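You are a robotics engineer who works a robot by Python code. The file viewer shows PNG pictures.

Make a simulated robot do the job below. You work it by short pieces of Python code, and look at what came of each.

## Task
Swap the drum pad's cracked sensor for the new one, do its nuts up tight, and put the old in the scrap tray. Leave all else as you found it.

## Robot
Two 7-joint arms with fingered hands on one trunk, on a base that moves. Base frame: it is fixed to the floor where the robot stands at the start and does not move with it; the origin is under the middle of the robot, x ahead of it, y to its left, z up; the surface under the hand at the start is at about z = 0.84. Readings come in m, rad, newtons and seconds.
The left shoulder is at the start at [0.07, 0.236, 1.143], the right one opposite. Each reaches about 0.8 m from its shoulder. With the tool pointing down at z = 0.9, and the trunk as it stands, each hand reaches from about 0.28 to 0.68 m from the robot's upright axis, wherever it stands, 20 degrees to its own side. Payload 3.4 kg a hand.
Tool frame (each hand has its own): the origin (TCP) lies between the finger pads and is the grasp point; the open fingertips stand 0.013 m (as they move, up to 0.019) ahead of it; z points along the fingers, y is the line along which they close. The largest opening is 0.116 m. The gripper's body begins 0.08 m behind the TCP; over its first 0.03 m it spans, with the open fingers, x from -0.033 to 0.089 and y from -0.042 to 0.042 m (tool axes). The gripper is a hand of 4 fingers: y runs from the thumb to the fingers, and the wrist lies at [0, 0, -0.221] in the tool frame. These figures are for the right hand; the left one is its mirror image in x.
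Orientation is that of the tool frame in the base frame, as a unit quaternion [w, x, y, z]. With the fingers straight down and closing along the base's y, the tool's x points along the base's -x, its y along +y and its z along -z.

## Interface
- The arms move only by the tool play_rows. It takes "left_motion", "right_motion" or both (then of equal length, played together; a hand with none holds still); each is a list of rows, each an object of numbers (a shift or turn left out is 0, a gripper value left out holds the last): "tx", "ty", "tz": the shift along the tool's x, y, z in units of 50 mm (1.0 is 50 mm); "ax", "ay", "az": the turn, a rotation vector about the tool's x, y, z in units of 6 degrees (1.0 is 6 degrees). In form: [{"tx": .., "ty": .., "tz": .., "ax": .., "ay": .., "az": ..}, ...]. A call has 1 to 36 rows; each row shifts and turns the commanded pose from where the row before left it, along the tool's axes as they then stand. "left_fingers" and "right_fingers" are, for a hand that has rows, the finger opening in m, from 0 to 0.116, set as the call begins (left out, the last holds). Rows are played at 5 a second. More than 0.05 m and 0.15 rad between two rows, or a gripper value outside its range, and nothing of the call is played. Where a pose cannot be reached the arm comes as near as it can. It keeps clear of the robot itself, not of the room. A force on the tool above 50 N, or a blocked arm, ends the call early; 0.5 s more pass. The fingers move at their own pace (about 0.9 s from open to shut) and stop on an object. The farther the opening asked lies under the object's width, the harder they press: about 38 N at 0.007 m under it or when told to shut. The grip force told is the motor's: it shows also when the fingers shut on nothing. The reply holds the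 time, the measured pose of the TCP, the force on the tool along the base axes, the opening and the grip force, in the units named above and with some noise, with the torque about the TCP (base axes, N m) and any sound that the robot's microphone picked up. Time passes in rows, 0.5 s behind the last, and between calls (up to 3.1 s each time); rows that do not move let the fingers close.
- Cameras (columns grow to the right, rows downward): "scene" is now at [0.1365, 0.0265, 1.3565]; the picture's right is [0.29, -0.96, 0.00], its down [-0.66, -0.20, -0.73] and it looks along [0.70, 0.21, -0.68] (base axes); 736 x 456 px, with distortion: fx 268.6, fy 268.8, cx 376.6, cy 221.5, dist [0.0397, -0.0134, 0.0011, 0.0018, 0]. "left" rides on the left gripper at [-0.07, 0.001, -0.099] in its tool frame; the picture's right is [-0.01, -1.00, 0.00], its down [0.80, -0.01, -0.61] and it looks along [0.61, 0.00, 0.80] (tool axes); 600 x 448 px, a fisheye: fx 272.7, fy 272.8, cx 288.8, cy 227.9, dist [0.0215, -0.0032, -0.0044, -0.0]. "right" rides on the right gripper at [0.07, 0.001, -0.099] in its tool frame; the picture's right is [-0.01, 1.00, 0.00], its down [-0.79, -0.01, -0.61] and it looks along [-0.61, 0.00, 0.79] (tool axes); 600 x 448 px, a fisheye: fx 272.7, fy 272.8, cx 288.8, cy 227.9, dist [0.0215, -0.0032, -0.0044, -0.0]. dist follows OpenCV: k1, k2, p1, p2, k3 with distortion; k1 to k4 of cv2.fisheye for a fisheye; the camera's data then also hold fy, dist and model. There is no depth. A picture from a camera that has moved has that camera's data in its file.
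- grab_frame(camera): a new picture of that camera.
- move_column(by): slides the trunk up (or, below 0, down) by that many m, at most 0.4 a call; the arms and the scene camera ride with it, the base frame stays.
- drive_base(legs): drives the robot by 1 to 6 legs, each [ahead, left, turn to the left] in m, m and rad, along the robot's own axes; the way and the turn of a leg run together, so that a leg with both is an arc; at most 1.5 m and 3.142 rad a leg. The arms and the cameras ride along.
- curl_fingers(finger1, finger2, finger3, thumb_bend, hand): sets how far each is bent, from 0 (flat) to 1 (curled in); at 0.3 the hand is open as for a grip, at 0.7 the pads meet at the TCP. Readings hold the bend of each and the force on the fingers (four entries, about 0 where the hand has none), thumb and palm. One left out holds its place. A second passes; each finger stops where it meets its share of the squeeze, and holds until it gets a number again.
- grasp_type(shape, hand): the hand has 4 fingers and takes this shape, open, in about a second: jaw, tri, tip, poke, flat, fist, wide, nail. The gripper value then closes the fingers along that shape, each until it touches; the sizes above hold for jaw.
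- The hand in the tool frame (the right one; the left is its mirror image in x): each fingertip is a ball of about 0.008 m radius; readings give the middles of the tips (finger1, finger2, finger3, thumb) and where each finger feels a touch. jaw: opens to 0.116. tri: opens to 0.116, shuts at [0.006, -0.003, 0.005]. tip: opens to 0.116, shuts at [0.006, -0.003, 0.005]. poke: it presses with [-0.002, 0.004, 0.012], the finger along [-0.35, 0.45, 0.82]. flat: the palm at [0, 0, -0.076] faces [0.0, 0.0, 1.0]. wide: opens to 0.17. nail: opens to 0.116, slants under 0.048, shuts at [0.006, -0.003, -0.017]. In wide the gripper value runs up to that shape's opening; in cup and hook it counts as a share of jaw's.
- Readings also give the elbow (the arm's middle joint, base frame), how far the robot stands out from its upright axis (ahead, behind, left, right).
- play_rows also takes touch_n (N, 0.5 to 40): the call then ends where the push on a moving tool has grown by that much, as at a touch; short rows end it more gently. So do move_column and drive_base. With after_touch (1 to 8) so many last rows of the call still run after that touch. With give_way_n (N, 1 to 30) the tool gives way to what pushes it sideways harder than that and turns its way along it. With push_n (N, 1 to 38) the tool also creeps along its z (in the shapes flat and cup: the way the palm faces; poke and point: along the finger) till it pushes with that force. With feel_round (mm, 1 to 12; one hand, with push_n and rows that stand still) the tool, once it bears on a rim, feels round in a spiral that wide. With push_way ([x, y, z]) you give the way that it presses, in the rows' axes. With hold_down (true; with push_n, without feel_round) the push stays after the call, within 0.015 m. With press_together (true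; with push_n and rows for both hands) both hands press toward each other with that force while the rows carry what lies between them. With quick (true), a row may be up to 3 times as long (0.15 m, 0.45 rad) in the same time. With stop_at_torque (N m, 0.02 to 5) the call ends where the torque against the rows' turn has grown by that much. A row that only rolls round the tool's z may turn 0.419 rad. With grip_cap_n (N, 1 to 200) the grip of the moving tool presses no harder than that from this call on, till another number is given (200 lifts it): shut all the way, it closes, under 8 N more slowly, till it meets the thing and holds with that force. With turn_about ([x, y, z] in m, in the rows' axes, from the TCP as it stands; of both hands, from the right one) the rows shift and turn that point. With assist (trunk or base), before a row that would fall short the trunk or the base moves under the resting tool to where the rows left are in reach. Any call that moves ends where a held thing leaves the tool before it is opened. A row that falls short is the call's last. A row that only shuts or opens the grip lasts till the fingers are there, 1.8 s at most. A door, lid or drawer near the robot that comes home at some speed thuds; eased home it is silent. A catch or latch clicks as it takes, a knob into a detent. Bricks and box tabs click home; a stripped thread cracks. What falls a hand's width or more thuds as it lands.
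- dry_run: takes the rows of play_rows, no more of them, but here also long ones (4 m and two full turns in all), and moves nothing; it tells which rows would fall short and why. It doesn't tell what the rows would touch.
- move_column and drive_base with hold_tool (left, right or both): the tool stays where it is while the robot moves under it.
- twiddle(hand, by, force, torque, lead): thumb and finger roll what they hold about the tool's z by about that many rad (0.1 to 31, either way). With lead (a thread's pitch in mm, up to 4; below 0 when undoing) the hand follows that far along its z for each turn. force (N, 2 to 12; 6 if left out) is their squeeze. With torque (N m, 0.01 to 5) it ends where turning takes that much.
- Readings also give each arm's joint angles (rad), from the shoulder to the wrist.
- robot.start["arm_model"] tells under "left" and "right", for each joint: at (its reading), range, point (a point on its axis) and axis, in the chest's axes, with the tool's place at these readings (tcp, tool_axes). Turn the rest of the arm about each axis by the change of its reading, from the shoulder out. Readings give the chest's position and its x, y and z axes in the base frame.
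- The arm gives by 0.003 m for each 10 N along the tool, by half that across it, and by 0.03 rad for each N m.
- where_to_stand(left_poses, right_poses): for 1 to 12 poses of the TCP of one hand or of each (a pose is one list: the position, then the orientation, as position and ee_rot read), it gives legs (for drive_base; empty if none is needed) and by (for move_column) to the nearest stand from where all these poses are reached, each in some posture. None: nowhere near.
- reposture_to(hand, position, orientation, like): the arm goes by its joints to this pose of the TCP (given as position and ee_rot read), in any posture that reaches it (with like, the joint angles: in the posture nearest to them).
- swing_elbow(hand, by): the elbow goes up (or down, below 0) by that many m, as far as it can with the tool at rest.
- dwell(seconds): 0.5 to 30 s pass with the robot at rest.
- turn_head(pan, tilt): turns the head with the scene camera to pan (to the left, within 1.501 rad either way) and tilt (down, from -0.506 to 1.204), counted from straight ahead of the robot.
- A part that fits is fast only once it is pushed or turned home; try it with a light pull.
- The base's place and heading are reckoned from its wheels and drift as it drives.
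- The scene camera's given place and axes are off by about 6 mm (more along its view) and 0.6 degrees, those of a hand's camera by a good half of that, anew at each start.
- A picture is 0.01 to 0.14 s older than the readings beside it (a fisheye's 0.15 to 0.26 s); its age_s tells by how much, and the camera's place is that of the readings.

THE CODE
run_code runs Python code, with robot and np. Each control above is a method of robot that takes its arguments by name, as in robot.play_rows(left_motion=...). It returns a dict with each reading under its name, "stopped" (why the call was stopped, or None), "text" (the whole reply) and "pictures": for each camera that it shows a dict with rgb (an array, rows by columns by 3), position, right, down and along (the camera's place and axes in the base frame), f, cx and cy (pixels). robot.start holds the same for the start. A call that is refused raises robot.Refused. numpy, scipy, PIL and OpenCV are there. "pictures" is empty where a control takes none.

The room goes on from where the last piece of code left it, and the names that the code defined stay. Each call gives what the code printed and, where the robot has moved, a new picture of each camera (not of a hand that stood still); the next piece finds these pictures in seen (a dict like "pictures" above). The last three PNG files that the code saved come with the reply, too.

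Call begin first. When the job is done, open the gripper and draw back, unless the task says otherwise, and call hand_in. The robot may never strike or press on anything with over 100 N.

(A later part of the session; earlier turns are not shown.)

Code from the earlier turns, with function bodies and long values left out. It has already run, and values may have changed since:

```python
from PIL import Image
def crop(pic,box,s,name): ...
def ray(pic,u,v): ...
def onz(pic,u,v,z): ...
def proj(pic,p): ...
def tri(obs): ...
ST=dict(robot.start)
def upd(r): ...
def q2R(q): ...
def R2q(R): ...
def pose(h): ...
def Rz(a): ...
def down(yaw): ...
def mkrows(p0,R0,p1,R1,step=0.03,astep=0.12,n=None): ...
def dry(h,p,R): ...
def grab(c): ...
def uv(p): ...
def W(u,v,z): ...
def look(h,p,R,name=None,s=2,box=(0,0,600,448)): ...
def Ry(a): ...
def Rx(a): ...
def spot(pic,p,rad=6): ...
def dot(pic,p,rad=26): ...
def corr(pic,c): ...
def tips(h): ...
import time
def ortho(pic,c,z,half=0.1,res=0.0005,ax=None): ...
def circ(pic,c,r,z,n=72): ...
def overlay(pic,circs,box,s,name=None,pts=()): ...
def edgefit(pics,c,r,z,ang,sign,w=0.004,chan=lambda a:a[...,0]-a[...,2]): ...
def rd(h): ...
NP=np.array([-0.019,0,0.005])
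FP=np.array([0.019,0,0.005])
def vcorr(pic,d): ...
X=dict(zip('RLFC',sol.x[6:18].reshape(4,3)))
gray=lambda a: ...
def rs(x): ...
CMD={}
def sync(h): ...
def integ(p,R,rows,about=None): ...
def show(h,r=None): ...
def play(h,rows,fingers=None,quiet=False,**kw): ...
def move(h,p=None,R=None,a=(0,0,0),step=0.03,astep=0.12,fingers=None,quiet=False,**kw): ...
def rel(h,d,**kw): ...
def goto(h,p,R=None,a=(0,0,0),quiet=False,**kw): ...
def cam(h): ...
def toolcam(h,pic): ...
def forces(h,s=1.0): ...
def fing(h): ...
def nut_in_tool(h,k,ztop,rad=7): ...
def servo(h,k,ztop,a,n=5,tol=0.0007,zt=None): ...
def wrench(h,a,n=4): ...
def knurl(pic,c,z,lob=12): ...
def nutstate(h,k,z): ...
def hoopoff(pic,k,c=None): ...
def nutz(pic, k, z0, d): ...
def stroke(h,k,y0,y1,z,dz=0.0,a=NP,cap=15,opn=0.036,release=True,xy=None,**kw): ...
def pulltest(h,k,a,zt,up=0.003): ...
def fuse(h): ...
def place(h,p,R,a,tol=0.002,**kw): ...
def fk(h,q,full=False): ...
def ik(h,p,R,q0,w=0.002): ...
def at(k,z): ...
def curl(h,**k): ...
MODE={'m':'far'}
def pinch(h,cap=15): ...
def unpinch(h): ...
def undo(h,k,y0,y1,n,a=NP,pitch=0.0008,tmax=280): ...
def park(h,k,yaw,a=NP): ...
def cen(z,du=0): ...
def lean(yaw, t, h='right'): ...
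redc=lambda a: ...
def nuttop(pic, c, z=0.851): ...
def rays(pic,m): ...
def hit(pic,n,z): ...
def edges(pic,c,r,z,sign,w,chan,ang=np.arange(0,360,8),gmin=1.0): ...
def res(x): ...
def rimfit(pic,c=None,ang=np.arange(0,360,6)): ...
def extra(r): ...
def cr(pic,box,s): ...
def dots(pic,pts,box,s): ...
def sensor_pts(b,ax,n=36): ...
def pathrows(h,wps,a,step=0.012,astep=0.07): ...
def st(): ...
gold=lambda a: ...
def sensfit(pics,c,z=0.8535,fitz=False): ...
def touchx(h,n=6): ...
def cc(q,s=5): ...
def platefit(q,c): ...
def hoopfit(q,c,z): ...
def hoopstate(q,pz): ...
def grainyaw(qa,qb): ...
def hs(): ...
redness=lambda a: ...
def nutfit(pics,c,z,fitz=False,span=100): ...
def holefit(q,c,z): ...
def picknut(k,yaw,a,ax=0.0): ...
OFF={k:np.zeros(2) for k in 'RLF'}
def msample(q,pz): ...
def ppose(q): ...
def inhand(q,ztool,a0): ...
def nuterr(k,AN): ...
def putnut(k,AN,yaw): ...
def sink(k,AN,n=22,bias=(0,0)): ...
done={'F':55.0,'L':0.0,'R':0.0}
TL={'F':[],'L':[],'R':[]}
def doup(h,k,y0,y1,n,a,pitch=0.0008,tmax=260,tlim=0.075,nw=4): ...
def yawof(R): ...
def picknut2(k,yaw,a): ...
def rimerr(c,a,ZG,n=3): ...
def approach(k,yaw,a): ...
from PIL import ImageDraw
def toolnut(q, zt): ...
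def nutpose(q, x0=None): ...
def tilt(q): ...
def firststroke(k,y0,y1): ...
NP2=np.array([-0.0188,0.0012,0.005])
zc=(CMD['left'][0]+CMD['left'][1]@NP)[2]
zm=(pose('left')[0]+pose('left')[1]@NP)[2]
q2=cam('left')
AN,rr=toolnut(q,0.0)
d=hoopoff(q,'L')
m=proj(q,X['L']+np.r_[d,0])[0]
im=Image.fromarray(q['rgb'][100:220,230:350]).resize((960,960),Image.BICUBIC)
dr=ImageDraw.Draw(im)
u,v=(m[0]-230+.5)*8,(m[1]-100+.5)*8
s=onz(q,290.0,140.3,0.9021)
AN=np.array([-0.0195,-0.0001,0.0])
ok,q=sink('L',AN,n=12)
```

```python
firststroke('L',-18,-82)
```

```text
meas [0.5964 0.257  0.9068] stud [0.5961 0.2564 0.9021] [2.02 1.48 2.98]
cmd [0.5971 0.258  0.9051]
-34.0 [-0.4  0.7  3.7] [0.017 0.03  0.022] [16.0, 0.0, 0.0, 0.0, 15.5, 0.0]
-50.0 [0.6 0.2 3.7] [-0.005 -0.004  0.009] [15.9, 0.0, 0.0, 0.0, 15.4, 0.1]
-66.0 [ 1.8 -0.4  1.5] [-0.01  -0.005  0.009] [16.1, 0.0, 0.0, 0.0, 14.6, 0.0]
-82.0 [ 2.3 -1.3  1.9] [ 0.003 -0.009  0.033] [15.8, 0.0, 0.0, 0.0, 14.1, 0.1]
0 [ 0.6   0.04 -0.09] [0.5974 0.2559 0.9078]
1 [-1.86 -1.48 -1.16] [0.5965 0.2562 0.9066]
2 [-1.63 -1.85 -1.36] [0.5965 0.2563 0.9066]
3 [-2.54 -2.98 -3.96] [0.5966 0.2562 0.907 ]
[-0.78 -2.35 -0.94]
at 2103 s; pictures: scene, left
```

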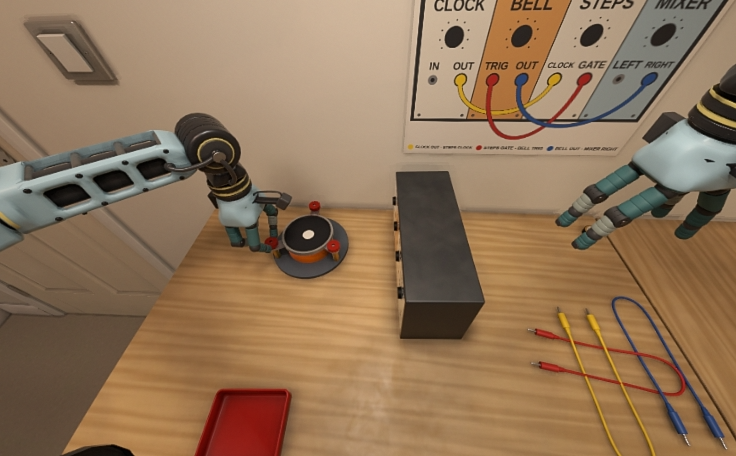

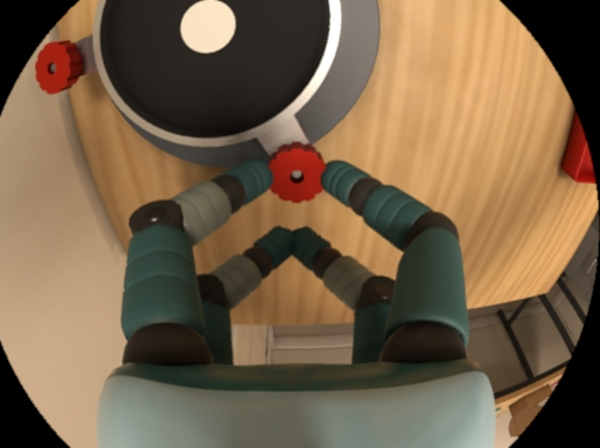

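```python
unpinch('left'); done['L']=64.0; OFF['L']=np.array([0.0004,0.0])
pic=cam('left'); d=hoopoff(pic,'L'); print(d*1000,nutz(pic,'L',0.904,d))
doup('left','L',-18,-82,11,NP)
pic=cam('left'); d=hoopoff(pic,'L'); print(d*1000,nutz(pic,'L',0.904,d))
Image.fromarray(pic['rgb'][110:240,220:360]).resize((840,780),Image.BICUBIC).save('a.png')
```

```text
[0.67215713 0.59279081] 0.9053991778610604
L done 128 e=[ 0.9 -0.3 -1.3] F=[-1.2  0.9  0. ] Tz=0.037 out=0.511 ff=[14.2, 0.0, 0.0, 0.0, 15.0, 0.0]
L done 192 e=[-0.9 -1.5  0.4] F=[-2.3  0.6  1.2] Tz=0.004 out=0.512 ff=[12.8, 0.0, 0.0, 0.0, 15.0, 0.0]
L done 256 e=[-0.3  0.   1. ] F=[-0.9  0.2  0.1] Tz=0.054 out=0.512 ff=[13.4, 0.1, 0.1, 0.1, 14.0, 0.0]
L done 320 e=[ 0.5 -0.2  1.5] F=[-0.6 -0.9 -0.2] Tz=0.013 out=0.512 ff=[13.4, 0.0, 0.0, 0.0, 14.0, 0.1]
L done 384 e=[-0.9  0.9 -0.1] F=[-1.8  1.9 -0. ] Tz=0.038 out=0.512 ff=[12.5, 0.0, 0.1, 0.0, 13.6, 0.1]
L done 448 e=[-0.1 -0.1  1. ] F=[-1.1  0.9  0.6] Tz=0.030 out=0.511 ff=[13.7, 0.0, 0.0, 0.0, 14.6, 0.0]
L done 512 e=[-0.1  0.6  0.3] F=[-4.3  0.8 -0.1] Tz=0.017 out=0.512 ff=[12.7, 0.1, 0.0, 0.0, 16.9, 0.0]
L done 576 e=[ 0.5 -0.3  0.6] F=[-4.  -0.9 -0.1] Tz=0.038 out=0.512 ff=[12.2, 0.0, 0.0, 0.1, 16.5, 0.0]
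L done 640 e=[0.2 1.6 0.6] F=[-0.8  2.4 -0.3] Tz=0.035 out=0.512 ff=[12.5, 0.1, 0.0, 0.0, 13.3, 0.1]
L done 704 e=[ 1.  -0.2  1.9] F=[ 0.1 -0.2  0. ] Tz=0.025 out=0.511 ff=[13.5, 0.0, 0.0, 0.0, 13.6, 0.1]
L done 768 e=[0.9 0.8 1.8] F=[0.6 0.2 0.1] Tz=-0.007 out=0.511 ff=[14.5, 0.0, 0.0, 0.0, 13.9, 0.1]
[2.09963327 0.22312952] 0.9034058685407991
at 2239 s; pictures: scene, left, a.png
```

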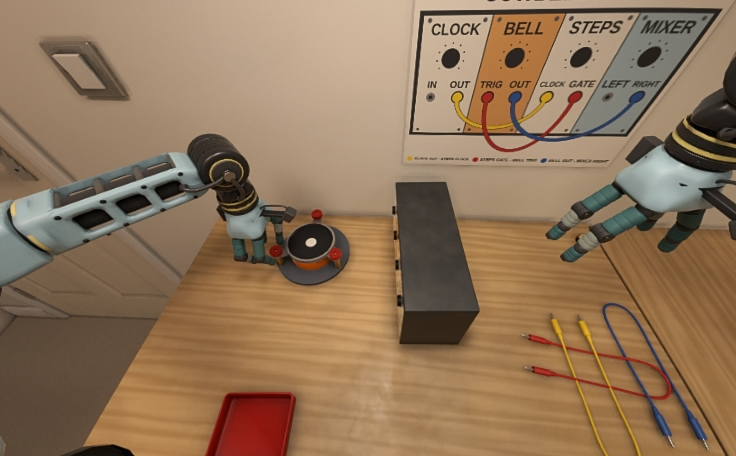

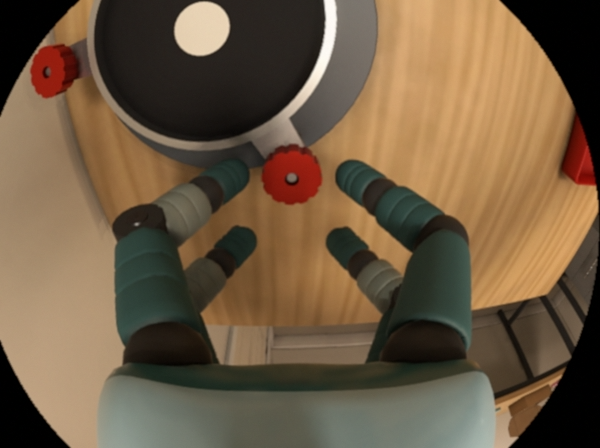

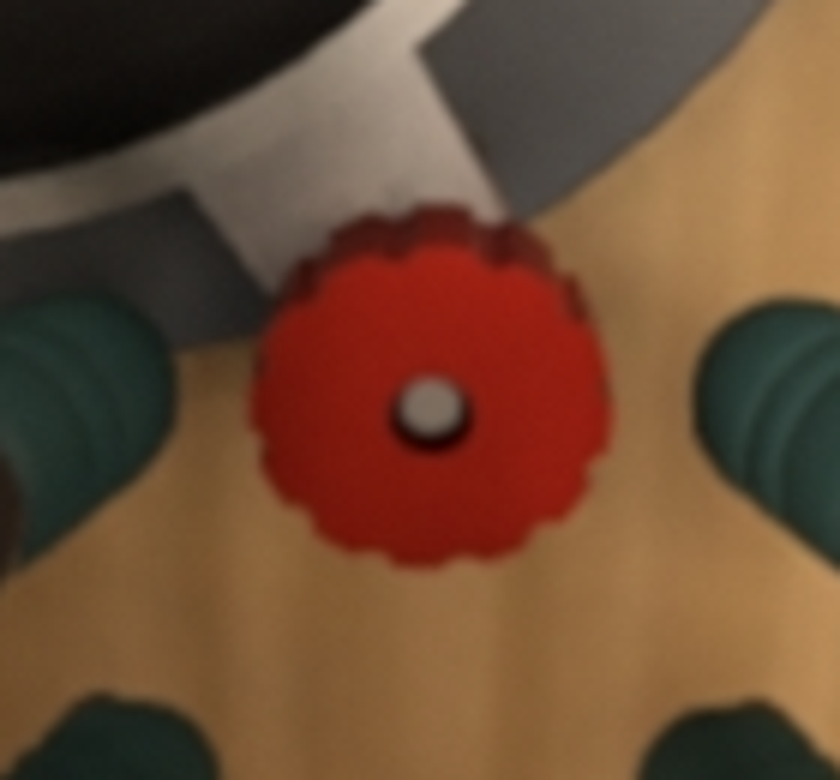

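```python
def fine(h,k,y0,y1,n,a,sub=4,tlim=0.085,nw=5,pitch=0.0008,tmax=260,zmin=0.9024):
    t0=time.time()
    for i in range(n):
        zn=max(0.905-pitch*done[k]/360,zmin); z=zn-0.0045
        e,F0=place(h,at(k,z),down(y0),a)
        pinch(h); s=''
        dy=(y0-y1)/sub
        for j in range(1,sub+1):
            r=move(h,at(k,z-pitch*j*dy/360),down(y0-j*dy),a=a,quiet=True,astep=0.06,stop_at_torque=0.15); extra(r)
            if r.get('stopped') or 'short' in r['text']: print(s,'STOPPED',r.get('stopped')); return False
            done[k]+=dy
            F,T=wrench(h,a,nw)
            if T[2]>tlim*0.8: F,T2=wrench(h,a,10); T=(T*nw+T2*10)/(nw+10)
            TL[k].append((done[k],T[2])); s+=f" {done[k]:.0f}:{T[2]:.3f}"
            if T[2]>tlim: print(k,s,'F',F.round(1),'yaw',y0-j*dy,ST[h+'_finger forces']); return False
        print(k,s,'F',F.round(1),'out',ST['stands out'][0],ST[h+'_finger forces'])
        unpinch(h)
        if time.time()-t0>tmax: break
    return True
fine('left','L',-18,-82,7,NP)
pic=cam('left'); d=hoopoff(pic,'L'); print(d*1000,nutz(pic,'L',0.903,d))
Image.fromarray(pic['rgb'][110:240,220:360]).resize((840,780),Image.BICUBIC).save('a.png')
```

```text
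L  784:0.014 800:0.033 816:0.055 832:0.031 F [-2.4  1.2 -0. ] out 0.512 [12.4, 0.0, 0.0, 0.0, 14.6, 0.0]
L  848:0.027 864:0.032 880:0.014 896:-0.004 F [-1.8 -0.  -0.1] out 0.511 [13.4, 0.1, 0.1, 0.0, 15.2, 0.0]
L  912:0.054 928:0.041 944:0.013 960:0.017 F [-2.9 -0.4 -0.1] out 0.512 [12.4, 0.0, 0.0, 0.0, 15.7, 0.0]
L  976:0.039 992:0.028 1008:0.041 1024:0.011 F [-0.7  3.2  1.3] out 0.512 [14.5, 0.0, 0.0, 0.0, 15.1, 0.0]
L  1040:0.042 1056:0.027 1072:0.024 1088:0.043 F [-4.5  2.3  0. ] out 0.512 [12.9, 0.0, 0.1, 0.1, 17.0, 0.1]
L  1104:0.039 1120:0.022 1136:0.028 1152:0.039 F [-0.1  0.3 -0.1] out 0.512 [14.0, 0.0, 0.1, 0.1, 14.1, 0.1]
[0.64520667 0.22164309] 0.9022345940561035
at 2380 s; pictures: scene, a.png
```

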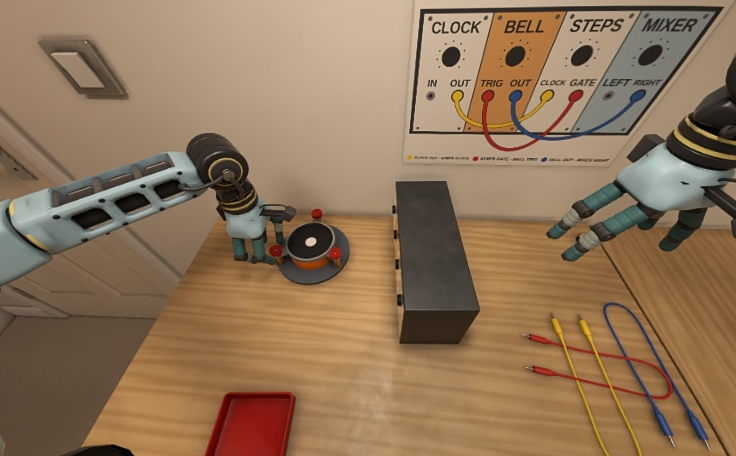

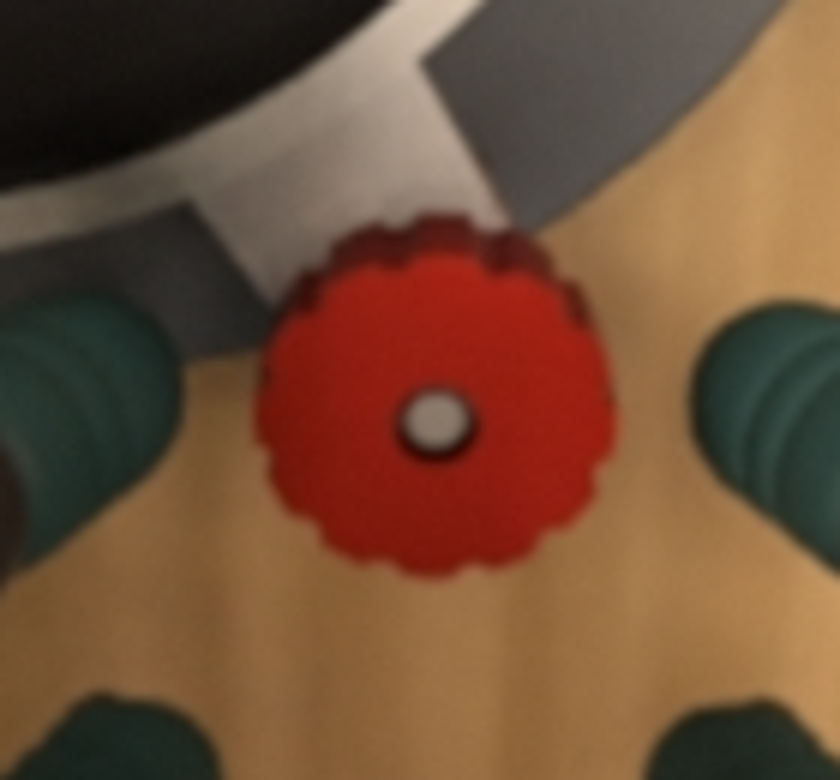

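```python
def kn(k,z=0.9024):
    pic=cam('left'); x=nutfit([pic],at(k,z),z,span=70); d=hoopoff(pic,k)
    return round(float(knurl(pic,x,z)[0]),1),round(nutz(pic,k,z,d+OFF[k]),4),pic
print(kn('L')[:2])
for i in range(3):
    ok=fine('left','L',-18,-82,1,NP); a_,z_,pic=kn('L'); print(a_,z_)
    if not ok: break
Image.fromarray(pic['rgb'][110:240,220:360]).resize((840,780),Image.BICUBIC).save('a.png')
```

```text
(5.8, np.float64(0.9024))
L  1168:0.053 1184:0.074 1200:0.104 F [-2.3  0.1  0.9] yaw -66.0 [14.0, 0.0, 0.0, 0.0, 15.0, 0.0]
-4.7 0.9022
at 2408 s; pictures: scene, left, a.png
```

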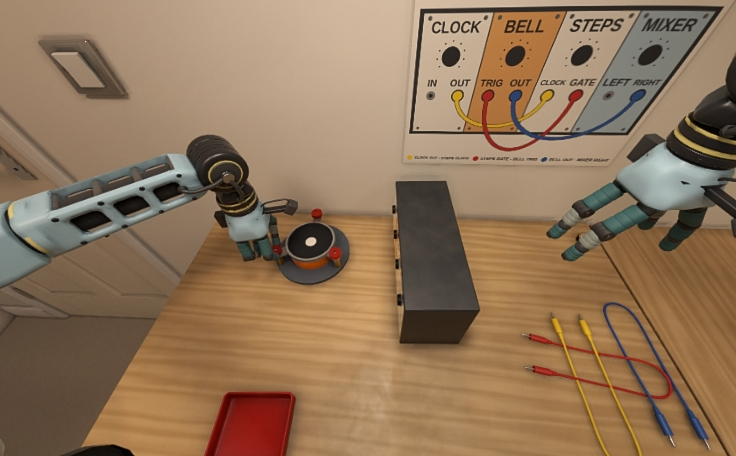

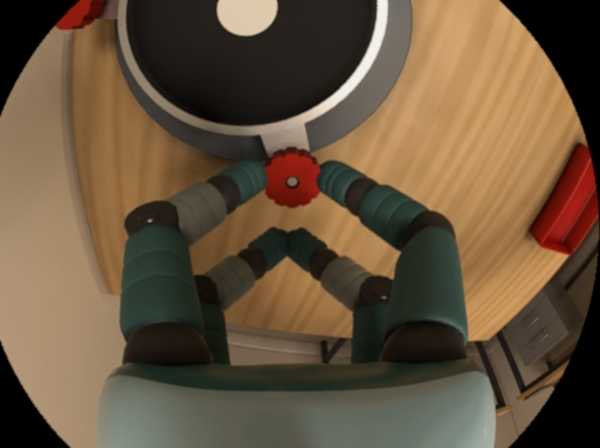

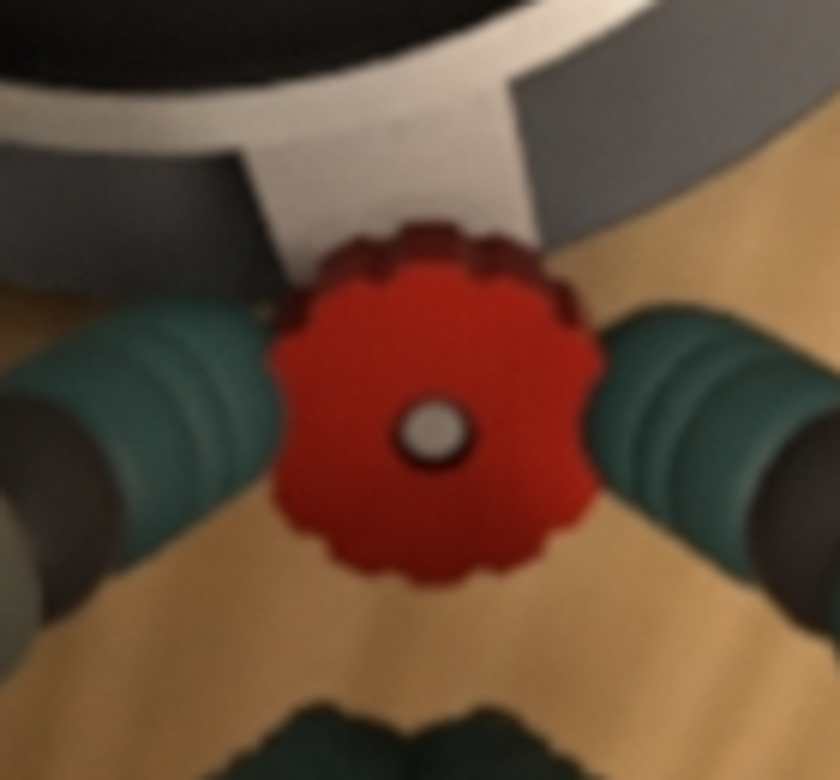

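```python
def nudge(k,a,dy,nw=12):
    p,R=CMD['left']; y=yawof(R); g=p+R@a
    r=move('left',g,down(y-dy),a=a,quiet=True,astep=0.04); extra(r); done[k]+=dy
    F,T=wrench('left',a,nw); kk=kn(k); TL[k].append((done[k],T[2]))
    print(k,f"done {done[k]:.0f} yaw {y-dy:.0f} T={T[2]:.3f} F={F.round(1)} knurl {kk[0]} z {kk[1]}",ST['left_finger forces'],ST['left_touch']); return T[2]
for i in range(3):
    if nudge('L',NP,5.5)>0.15: break
```

```text
L done 1206 yaw -72 T=0.112 F=[0.2 0.9 1.5] knurl -8.5 z 0.9028 [15.2, 0.0, 0.0, 0.0, 14.5, 0.0] [[-0.0185, 0.0132, 0.0043], None, None, [-0.0173, -0.0127, 0.0039]]
L done 1211 yaw -77 T=0.129 F=[-0.6  0.1 -0.1] knurl -14.1 z 0.9024 [14.5, 0.0, 0.0, 0.1, 15.1, 0.0] [[-0.0191, 0.0123, 0.0041], None, None, [-0.018, -0.0119, 0.0041]]
L done 1216 yaw -83 T=0.138 F=[-3.3 -0.5  0.5] knurl 11.2 z 0.9024 [12.8, 0.1, 0.1, 0.0, 16.1, 0.1] [[-0.0191, 0.0128, 0.0044], None, None, [-0.0181, -0.0122, 0.0037]]
at 2430 s; pictures: scene, left
```

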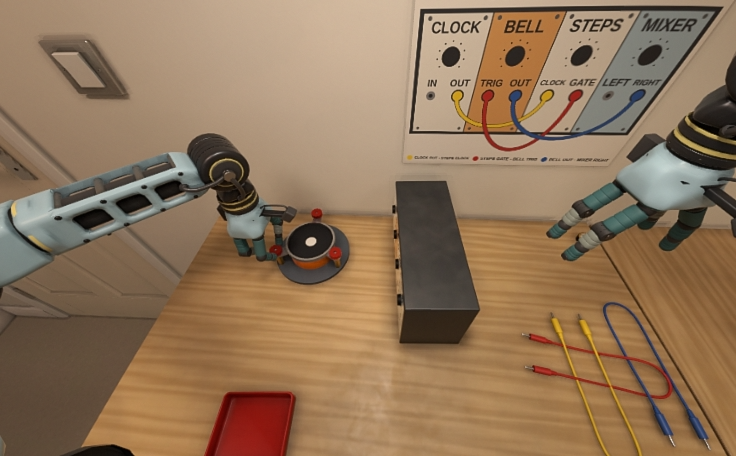

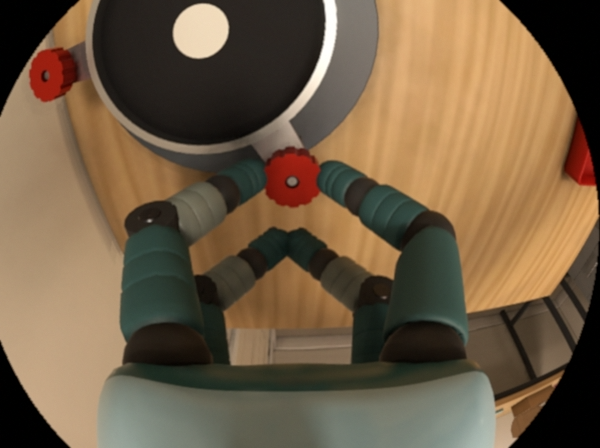

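```python
def letgo(k,a,back=3.0):
    p,R=CMD['left']; move('left',p+R@a,down(yawof(R)+back),a=a,quiet=True,astep=0.04); unpinch('left')
letgo('L',NP); print(kn('L')[:2])
rel('left',[0,0,0.02],step=0.005,quiet=True); rel('left',[0,0,0.025],step=0.012,quiet=True)
goto('left',[0.58,0.20,0.95],down(10),a=NP,step=0.02,quiet=True)
goto('left',at('R',0.945),down(101),a=NP2,step=0.02,quiet=True)
goto('left',at('R',0.915),a=NP2,step=0.01,quiet=True)
q=cam('left'); x=nutfit([q],at('R',0.9033),0.9033,span=70); print(x,at('R',0))
assert np.linalg.norm(x[:2]-at('R',0)[:2])<0.003
doup('left','R',101,38,5,NP2)
print(kn('R')[:2])
```

```text
(12.5, np.float64(0.9024))
[0.61582934 0.13014329 0.9033     0.01246051] [0.61618158 0.13000261 0.        ]
R done 818 e=[-0.1 -1.1  0.1] F=[ 1.3 -0.4 -0.1] Tz=0.034 out=0.522 ff=[13.0, 0.0, 0.0, 0.0, 13.9, 0.1]
R done 881 e=[-0.6 -0.4  0.1] F=[-1.3  2.4 -0.1] Tz=0.035 out=0.523 ff=[15.3, 0.0, 0.1, 0.0, 12.6, 0.0]
R done 944 e=[-1.3  0.3 -1.3] F=[-0.6  2.8  0.3] Tz=0.031 out=0.523 ff=[15.1, 0.0, 0.0, 0.0, 12.6, 0.0]
R done 1007 e=[ 1.6 -0.4 -0.7] F=[-0.4  1.7  0. ] Tz=0.007 out=0.524 ff=[14.6, 0.0, 0.0, 0.0, 13.3, 0.0]
R done 1070 e=[-0.6  0.4 -0.6] F=[-0.4  1.8 -0.2] Tz=0.025 out=0.524 ff=[14.5, 0.0, 0.0, 0.1, 13.1, 0.0]
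(6.6, np.float64(0.9029))
at 2501 s; pictures: scene, left
```

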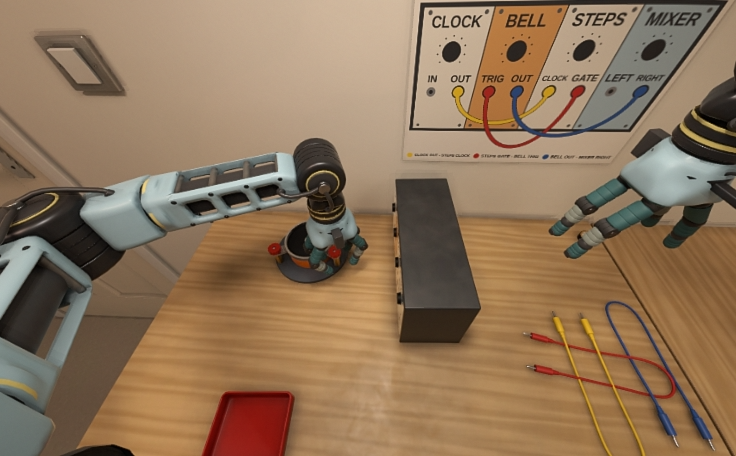

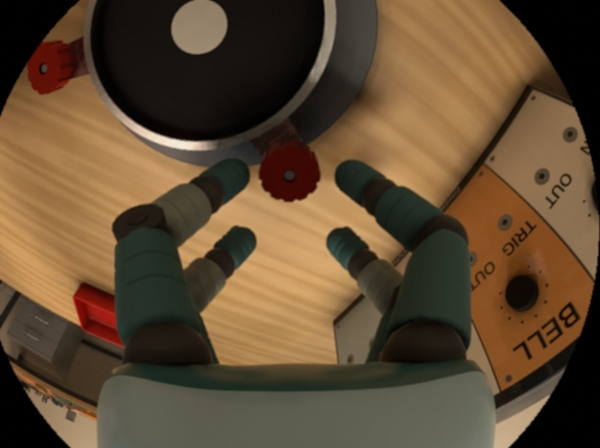

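```python
print(ST['left_elbow'],ST['chest position'],ST['left_joint angles'])
fine('left','R',101,38,4,NP2,tlim=0.115)
print(kn('R')[:2])
```

```text
[0.4195, 0.365, 1.1152] [0.1962, -0.0605, 1.1615] [1.381, 0.639, -1.466, 1.878, -1.717, 1.606, 0.133]
R  1086:0.021 1102:0.039 1117:0.011 1133:0.026 F [-3.3  2.  -0. ] out 0.524 [15.8, 0.0, 0.0, 0.1, 12.2, 0.0]
R  1149:0.054 1164:0.073 1180:0.068 1196:0.137 F [-0.8  0.   0.1] yaw 38.0 [15.4, 0.0, 0.0, 0.1, 14.8, 0.0]
(13.1, np.float64(0.9024))
at 2552 s; pictures: scene, left
```

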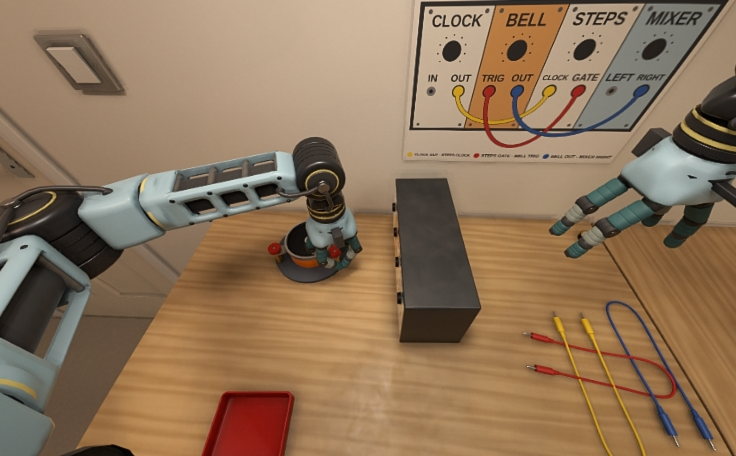

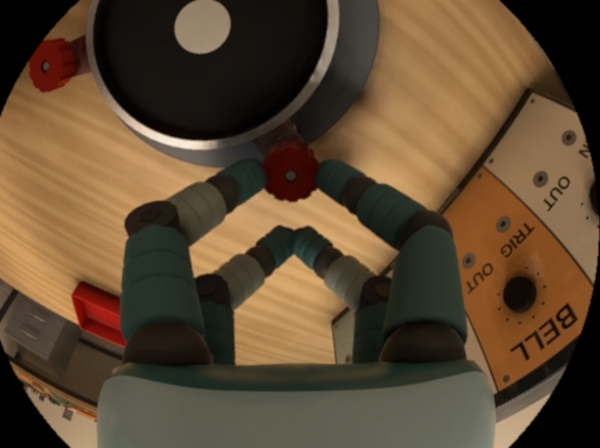

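```python
letgo('R',NP2)
rel('left',[0,0,0.02],step=0.005,quiet=True); rel('left',[0,0,0.04],step=0.012,quiet=True)
goto('left',[0.62,0.19,0.975],down(120),step=0.02,quiet=True)
r=upd(robot.swing_elbow(hand='left',by=0.09)); sync('left'); print(ST['left_elbow'],ST['left_joint angles'])
goto('left',[0.64,0.19,0.975],down(190),step=0.02,quiet=True)
play('left',[{}]*2,grip_cap_n=40,quiet=True); MODE['m']='far'
for i in range(3): curl('left',finger1=0.03,thumb_bend=0.03,finger2=0.575,finger3=0.575)
fing('left'); print(ST['left_elbow'],ST['left_joint angles'],ST['stands out'])
goto('left',at('F',0.95),down(190),a=FP,step=0.015); print(ST['stands out'])
goto('left',at('F',0.93),down(220),a=FP,step=0.01); print(ST['stands out'],ST['left_joint angles'])
q=cam('left'); x=nutfit([q],at('F',0.9033),0.9033,span=70); print(x,at('F',0))
```

```text
[0.3835, 0.3873, 1.2265] [2.023, 0.757, -1.946, 1.813, -1.265, 1.438, 1.314]
   tips [[-0.0185, 0.0894, -0.0088], [0.0183, 0.0271, 0.0045], [0.0183, -0.0269, 0.0047], [-0.0198, -0.0892, -0.0081]] ff [0.0, 0.0, 0.1, 0.0, 0.0, 0.1] bend [0.04, 0.57, 0.57, 0.09] {'left_touch': [[-0.0191, 0.0123, 0.0044], None, None, [-0.0182, -0.0121, 0.0032]]}
[0.3954, 0.369, 1.2399] [2.065, 0.67, -2.032, 1.712, -1.211, 1.389, 2.477] [0.535, 0.263, 0.46, 0.558]
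at [0.7153 0.2108 0.9479] err [-0.3  0.  -2.1] left t=2575.1 p=[0.6966 0.2075 0.9529] yaw=-170.1 z=[0. 0.] F=[-0.3, 0.0, 0.9] T=[0.03, 0.03, -0.01] open=0.1634 g=0.1
[0.594, 0.263, 0.432, 0.558]
at [0.7156 0.2111 0.9297] err [-0.   0.4 -0.3] left t=2577.4 p=[0.7011 0.1989 0.9347] yaw=-139.9 z=[ 0.001 -0.002] F=[-0.2, -0.7, -0.9] T=[0.01, -0.02, -0.02] open=0.1634 g=0.1
[0.601, 0.263, 0.423, 0.558] [1.944, 0.504, -2.087, 1.4, -1.185, 1.316, 2.845]
[0.71626048 0.21142211 0.90330003 0.01281347] [0.71566309 0.2107245  0.        ]
at 2577 s; pictures: scene, left
```

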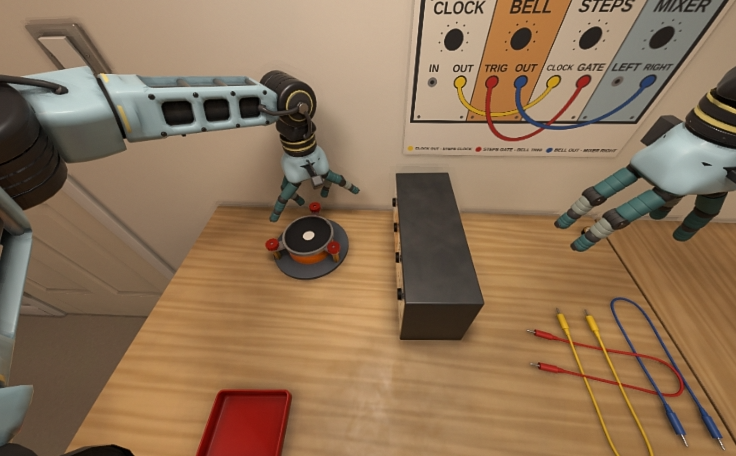

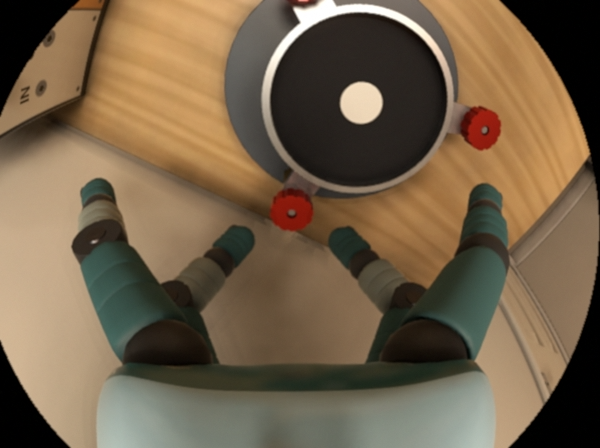

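```python
goto('left',at('F',0.912),down(220),a=FP,step=0.006,quiet=True)
ok=doup('left','F',220,160,5,FP)
print(kn('F')[:2])
if ok: fine('left','F',220,160,4,FP,tlim=0.115,tmax=120)
print(kn('F')[:2])
```

```text
F done 835 e=[-0.2 -1.5  1.9] F=[-3.2  0.6 -0.1] Tz=0.035 out=0.601 ff=[0.0, 11.6, 11.4, 0.0, 0.0, 0.0]
F done 895 e=[-1.3 -0.4  2. ] F=[-1.1  2.7 -0.1] Tz=0.034 out=0.6 ff=[0.0, 10.3, 12.7, 0.0, 0.1, 0.0]
F done 955 e=[-0.1 -1.3  1.2] F=[-2.4  0.9 -0.1] Tz=0.044 out=0.6 ff=[0.0, 11.5, 11.8, 0.1, 0.0, 0.0]
F done 1015 e=[-0.8 -0.8  0.8] F=[-1.2  0.6  0.1] Tz=0.044 out=0.6 ff=[0.0, 11.6, 12.1, 0.0, 0.0, 0.1]
F done 1075 e=[1.3 0.8 2.1] F=[1.7 1.4 1. ] Tz=0.034 out=0.601 ff=[0.0, 11.5, 13.2, 0.0, 0.0, 0.1]
(-14.8, np.float64(0.9032))
F  1090:0.063 1105:0.074 1120:0.084 1135:0.128 F [-6.3  2.6  0.6] yaw 160.0 [0.0, 11.5, 13.9, 0.0, 0.0, 0.0]
(-1.8, np.float64(0.9027))
at 2653 s; pictures: scene, left
```

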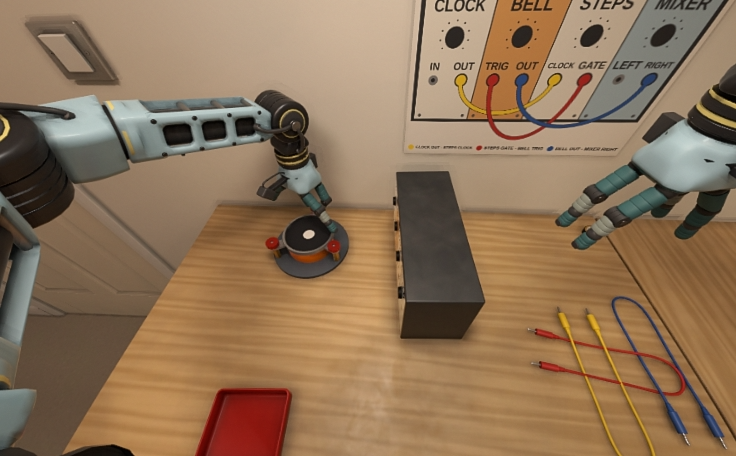

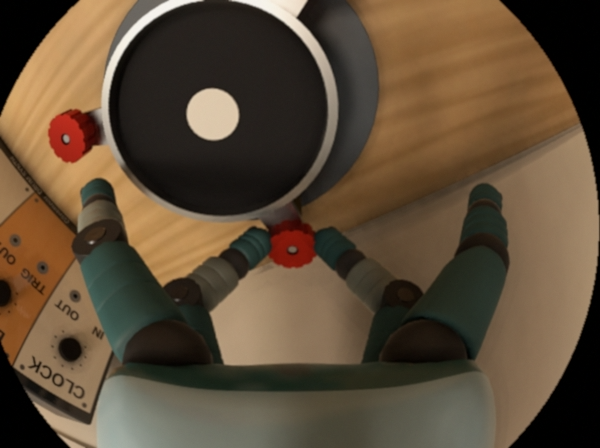

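```python
def final(k,y0,a,target=0.21,dy=7.0,nmax=9):
    place('left',at(k,0.9024-0.0045),down(y0),a); pinch('left'); F,T=wrench('left',a,6); print('start',T.round(3),F.round(1),kn(k)[:2])
    last=0
    for i in range(nmax):
        t=nudge(k,a,dy,nw=10)
        F=np.array(ST['left_mean force'])
        if t>target: break
        if i>1 and t<last-0.04: print('FELL'); break
        last=max(last,t)
        if np.linalg.norm(F[:2])>2.5: rel('left',np.r_[0.00015*F[:2],0],quiet=True)
    return t
letgo('F',FP)
final('F',220,FP,target=0.20,nmax=8)
```

```text
start [-0.019  0.039  0.017] [-1.7 -1.1 -0.1] (-1.5, np.float64(0.9025))
F done 1142 yaw -147 T=0.041 F=[ 0.9 -1.  -0.4] knurl -1.5 z 0.9022 [0.1, 11.7, 10.3, 0.1, 0.0, 0.1] [None, [0.0184, 0.0125, 0.0037], [0.0175, -0.013, 0.004], None]
F done 1149 yaw -154 T=0.076 F=[ 0.6 -2.   0.2] knurl -3.0 z 0.9025 [0.0, 12.5, 10.2, 0.0, 0.1, 0.0] [None, [0.0188, 0.0121, 0.0045], [0.0192, -0.0132, 0.004], None]
F done 1156 yaw -161 T=0.129 F=[-0.9  0.7  0. ] knurl -6.0 z 0.9028 [0.0, 11.4, 12.4, 0.1, 0.1, 0.0] [None, [0.0182, 0.0118, 0.0045], [0.0195, -0.0131, 0.0034], None]
F done 1163 yaw -168 T=0.150 F=[-1.1  0.9  0.1] knurl -11.9 z 0.9025 [0.0, 11.7, 13.1, 0.0, 0.0, 0.0] [None, [0.0181, 0.0123, 0.0034], [0.0194, -0.0143, 0.0039], None]
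F done 1170 yaw -175 T=0.172 F=[-0.7 -0.2 -0. ] knurl 12.6 z 0.9028 [0.0, 12.7, 12.8, 0.0, 0.0, 0.0] [None, [0.0185, 0.0123, 0.0045], [0.019, -0.0141, 0.004], None]
F done 1177 yaw -182 T=0.124 F=[-3.2  2.5 -0. ] knurl 9.8 z 0.9026 [0.1, 10.4, 14.2, 0.1, 0.0, 0.0] [None, [0.0194, 0.0106, 0.0041], [0.0199, -0.0145, 0.0034], None]
FELL
at 2700 s; pictures: scene, left
```

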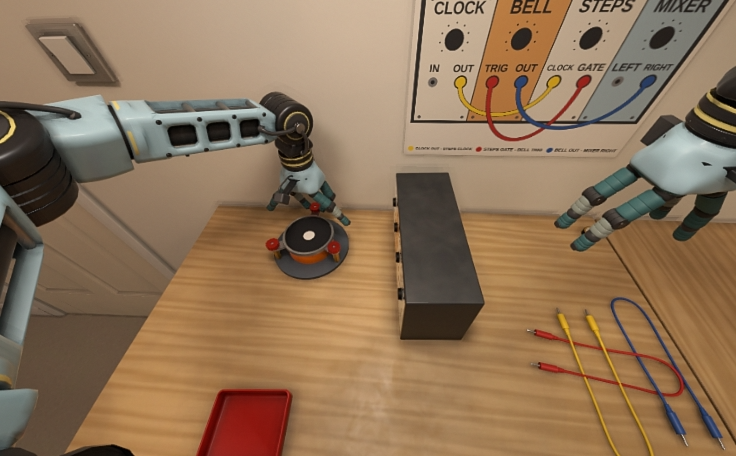

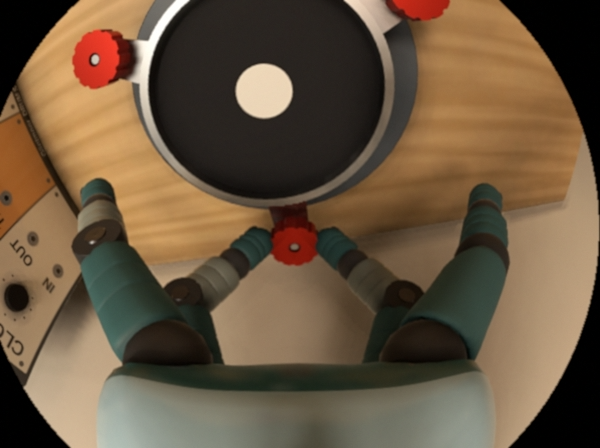

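```python
print([k for k in ST.keys()])
letgo('F',FP,back=5); print(kn('F')[:2])
place('left',at('F',0.9024-0.0045),down(202),FP); pinch('left'); F,T=wrench('left',FP,6); print('start',T.round(3),F.round(1),kn('F')[:2])
for i in range(5):
    if nudge('F',FP,5.0,nw=10)>0.15: break
```

```text
['stopped', 'text', 'time_s', 'left_position', 'left_ee_rot', 'left_force', 'left_torque', 'left_opening', 'left_grasp_force', 'left_shape', 'left_bend', 'left_finger forces', 'left_fingertips', 'left_joint angles', 'left_elbow', 'right_position', 'right_ee_rot', 'right_force', 'right_torque', 'right_opening', 'right_grasp_force', 'right_shape', 'right_bend', 'right_finger forces', 'right_fingertips', 'right_joint angles', 'right_elbow', 'trunk travel left (down, up)', 'robot x, y, heading', 'stands out', 'chest position', 'chest axes', 'head pan, tilt', 'pictures', 'arm_model', 'left_mean force', 'right_mean force', "left joints allow a turn about the tool's z of", "right joints allow a turn about the tool's z of", 'left hand out of reach, approached as far as the arm can', 'stopped in row 12 (left hand)', 'fingers rolled', 'strokes', 'stopped in row 22 (left hand)', 'stopped in row 13 (left hand)', 'stopped in row 10 (left hand)', 'left_touch', 'right_touch', 'stopped in row 19 (right hand)', 'heard', 'stopped in row 10 (right hand)', 'stopped in row 11 (right hand)', 'stopped in row 9 (right hand)']
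(10.9, np.float64(0.9025))
start [-0.004  0.036 -0.031] [-0.9  0.3 -0. ] (12.2, np.float64(0.9026))
F done 1182 yaw -163 T=0.036 F=[-0.9  0.2 -0. ] knurl 10.9 z 0.9031 [0.1, 10.5, 10.9, 0.1, 0.0, 0.0] [None, [0.0187, 0.0121, 0.0043], [0.0182, -0.0144, 0.0037], None]
F done 1187 yaw -168 T=0.082 F=[-0.4  0.6  0.1] knurl 11.1 z 0.9026 [0.0, 10.6, 11.3, 0.0, 0.1, 0.0] [None, [0.0187, 0.0113, 0.0041], [0.0183, -0.0134, 0.0036], None]
F done 1192 yaw -173 T=0.135 F=[-0.3  0.4 -0.1] knurl 10.1 z 0.9025 [0.0, 11.1, 11.5, 0.0, 0.0, 0.0] [None, [0.0183, 0.0101, 0.0045], [0.0191, -0.0141, 0.0038], None]
F done 1197 yaw -178 T=0.162 F=[ 0.2 -0.5  0. ] knurl 8.7 z 0.9023 [0.0, 12.9, 12.2, 0.0, 0.1, 0.1] [None, [0.0183, 0.0125, 0.0043], [0.019, -0.0142, 0.0034], None]
at 2732 s; pictures: scene, left
```

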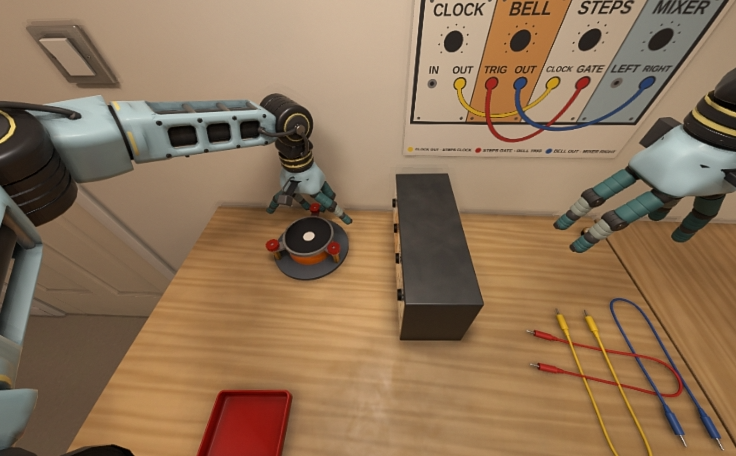

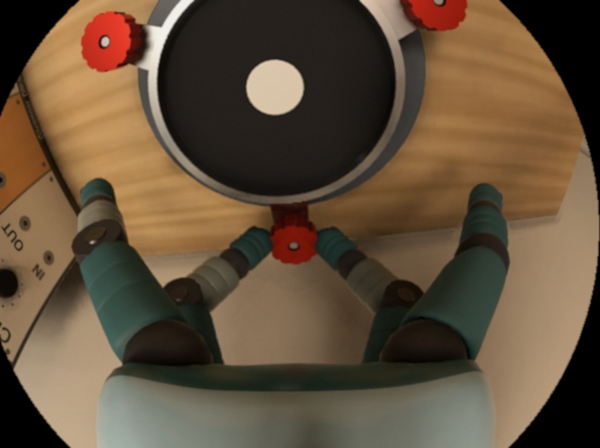

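```python
print('last heard:',ST['heard']); ST['heard']=None
_upd=upd
def upd(r):
    if r.get('heard'): print('HEARD',r['heard'],r.get('time_s'))
    return _upd(r)
letgo('F',FP,back=8); print(kn('F')[:2])
rel('left',[0,0,0.02],step=0.005,quiet=True); rel('left',[0,0,0.04],step=0.012,quiet=True)
goto('left',[0.62,0.19,0.975],down(130),step=0.02,quiet=True)
r=upd(robot.grasp_type(shape='tip',hand='left')); MODE['m']='near'
play('left',[{}]*4,fingers=0.036,grip_cap_n=15,quiet=True); fing('left')
goto('left',at('R',0.945),down(98),a=NP2,step=0.02,quiet=True)
goto('left',at('R',0.915),a=NP2,step=0.01,quiet=True)
q=cam('left'); x=nutfit([q],at('R',0.9024),0.9024,span=70); print(x,at('R',0))
assert np.linalg.norm(x[:2]-at('R',0)[:2])<0.003
final('R',98,NP2,target=0.168,dy=6.0,nmax=8)
```

```text
last heard: thud
(11.1, np.float64(0.9024))
   tips [[-0.0191, 0.0268, 0.0042], [0.0185, 0.0248, 0.0038], [0.0199, -0.0247, 0.004], [-0.019, -0.0267, 0.0035]] ff [0.0, 0.0, 0.1, 0.0, 0.0, 0.1] bend [0.58, 0.58, 0.58, 0.57] {'left_touch': [None, [0.018, 0.0111, 0.0039], [0.0188, -0.0144, 0.0043], None]}
[0.61670665 0.13072452 0.90240001 0.01256143] [0.61618158 0.13000261 0.        ]
start [-0.025  0.001  0.048] [0.6 0.  0.1] (13.7, np.float64(0.9021))
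R done 1202 yaw 92 T=0.115 F=[0.9 2.3 0. ] knurl 12.1 z 0.902 [13.8, 0.1, 0.1, 0.0, 15.3, 0.1] [[-0.02, 0.0143, 0.0043], None, None, [-0.0181, -0.0112, 0.0039]]
R done 1208 yaw 86 T=0.128 F=[3.4 0.6 1.2] knurl 7.8 z 0.9021 [13.9, 0.1, 0.0, 0.0, 16.6, 0.0] [[-0.0202, 0.0149, 0.0039], None, None, [-0.0195, -0.0126, 0.0036]]
R done 1214 yaw 80 T=0.104 F=[-0.  -3.7  1.3] knurl 8.4 z 0.9017 [14.0, 0.0, 0.0, 0.1, 13.4, 0.0] [[-0.0198, 0.0132, 0.0038], None, None, [-0.0197, -0.0102, 0.0043]]
R done 1220 yaw 74 T=0.082 F=[-2.2 -2.9  1.5] knurl 8.3 z 0.9026 [15.2, 0.0, 0.0, 0.0, 13.2, 0.0] [[-0.0186, 0.0139, 0.0037], None, None, [-0.0193, -0.0116, 0.0034]]
FELL
at 2784 s; pictures: scene, left
```

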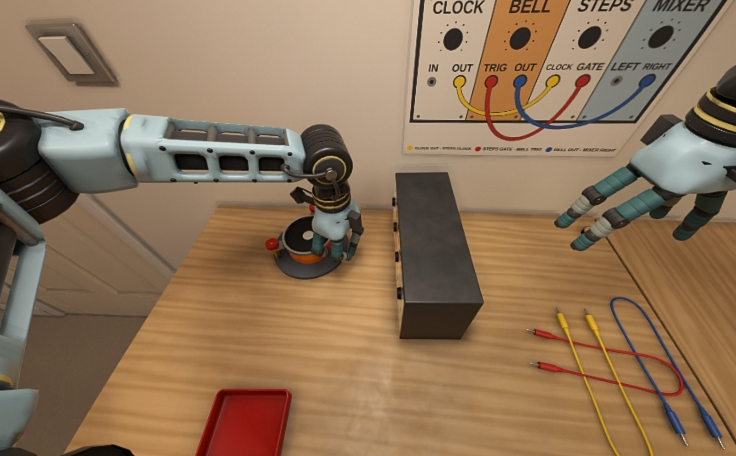

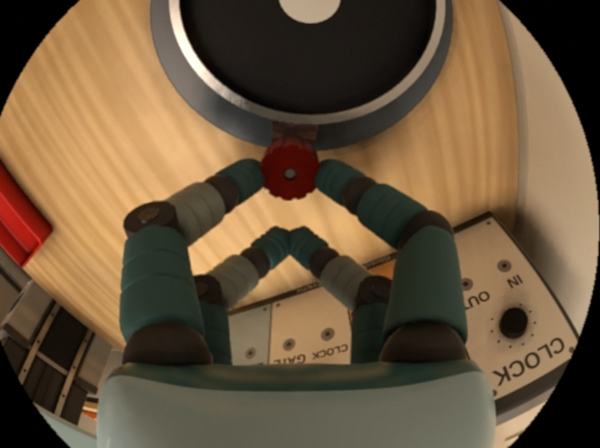

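```python
def final2(k,y0,a,target=0.168,dy=4.0,nmax=9,cap=24):
    place('left',at(k,0.9024-0.0048),down(y0),a); pinch('left',cap=cap); F,T=wrench('left',a,6); print('start',T.round(3),F.round(1),kn(k)[:2],ST['left_finger forces'])
    last=0
    for i in range(nmax):
        t=nudge(k,a,dy,nw=12)
        F=np.array(ST['left_mean force'])
        if t>target: break
        if i>1 and t<last-0.04: print('FELL'); break
        last=max(last,t)
        if np.linalg.norm(F[:2])>2.5: rel('left',np.r_[0.00015*F[:2],0],quiet=True)
    return t
unpinch('left')
final2('R',84,NP2)
```

```text
start [-0.035  0.025  0.036] [-1.6 -2.6  0.1] (9.1, np.float64(0.9019)) [21.9, 0.0, 0.1, 0.0, 20.5, 0.0]
R done 1224 yaw 80 T=0.098 F=[-2.2 -3.6 -0. ] knurl 8.4 z 0.9023 [23.0, 0.1, 0.0, 0.1, 20.1, 0.0] [[-0.0196, 0.0137, 0.0035], None, None, [-0.0194, -0.0112, 0.0033]]
R done 1228 yaw 76 T=0.104 F=[-2.4 -1.9  0. ] knurl 7.9 z 0.9023 [23.8, 0.1, 0.0, 0.0, 20.8, 0.0] [[-0.0191, 0.0132, 0.0039], None, None, [-0.019, -0.0117, 0.0028]]
R done 1232 yaw 72 T=0.100 F=[-2.9  0.9  0. ] knurl 8.0 z 0.9025 [23.9, 0.0, 0.0, 0.0, 20.0, 0.0] [[-0.0172, 0.0142, 0.0038], None, None, [-0.019, -0.011, 0.003]]
R done 1236 yaw 68 T=0.144 F=[-1.2  1.6 -0. ] knurl 8.0 z 0.9033 [23.1, 0.0, 0.0, 0.1, 21.2, 0.0] [[-0.0184, 0.0128, 0.004], None, None, [-0.0182, -0.0119, 0.0033]]
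R done 1240 yaw 64 T=0.160 F=[-2.7  0.6 -0.1] knurl 5.0 z 0.9028 [23.5, 0.0, 0.1, 0.1, 21.0, 0.0] [[-0.0191, 0.0135, 0.0032], None, None, [-0.0183, -0.0118, 0.0025]]
R done 1244 yaw 60 T=0.161 F=[-1.7  1.5 -0.1] knurl 0.7 z 0.9028 [23.3, 0.0, 0.0, 0.1, 21.2, 0.0] [[-0.0185, 0.013, 0.0043], None, None, [-0.0179, -0.0118, 0.0034]]
R done 1248 yaw 56 T=0.174 F=[-0.5  1.2 -0. ] knurl -1.3 z 0.9024 [23.0, 0.0, 0.0, 0.1, 21.8, 0.0] [[-0.0193, 0.0127, 0.0034], None, None, [-0.0179, -0.0125, 0.0035]]
at 2846 s; pictures: scene, left
```

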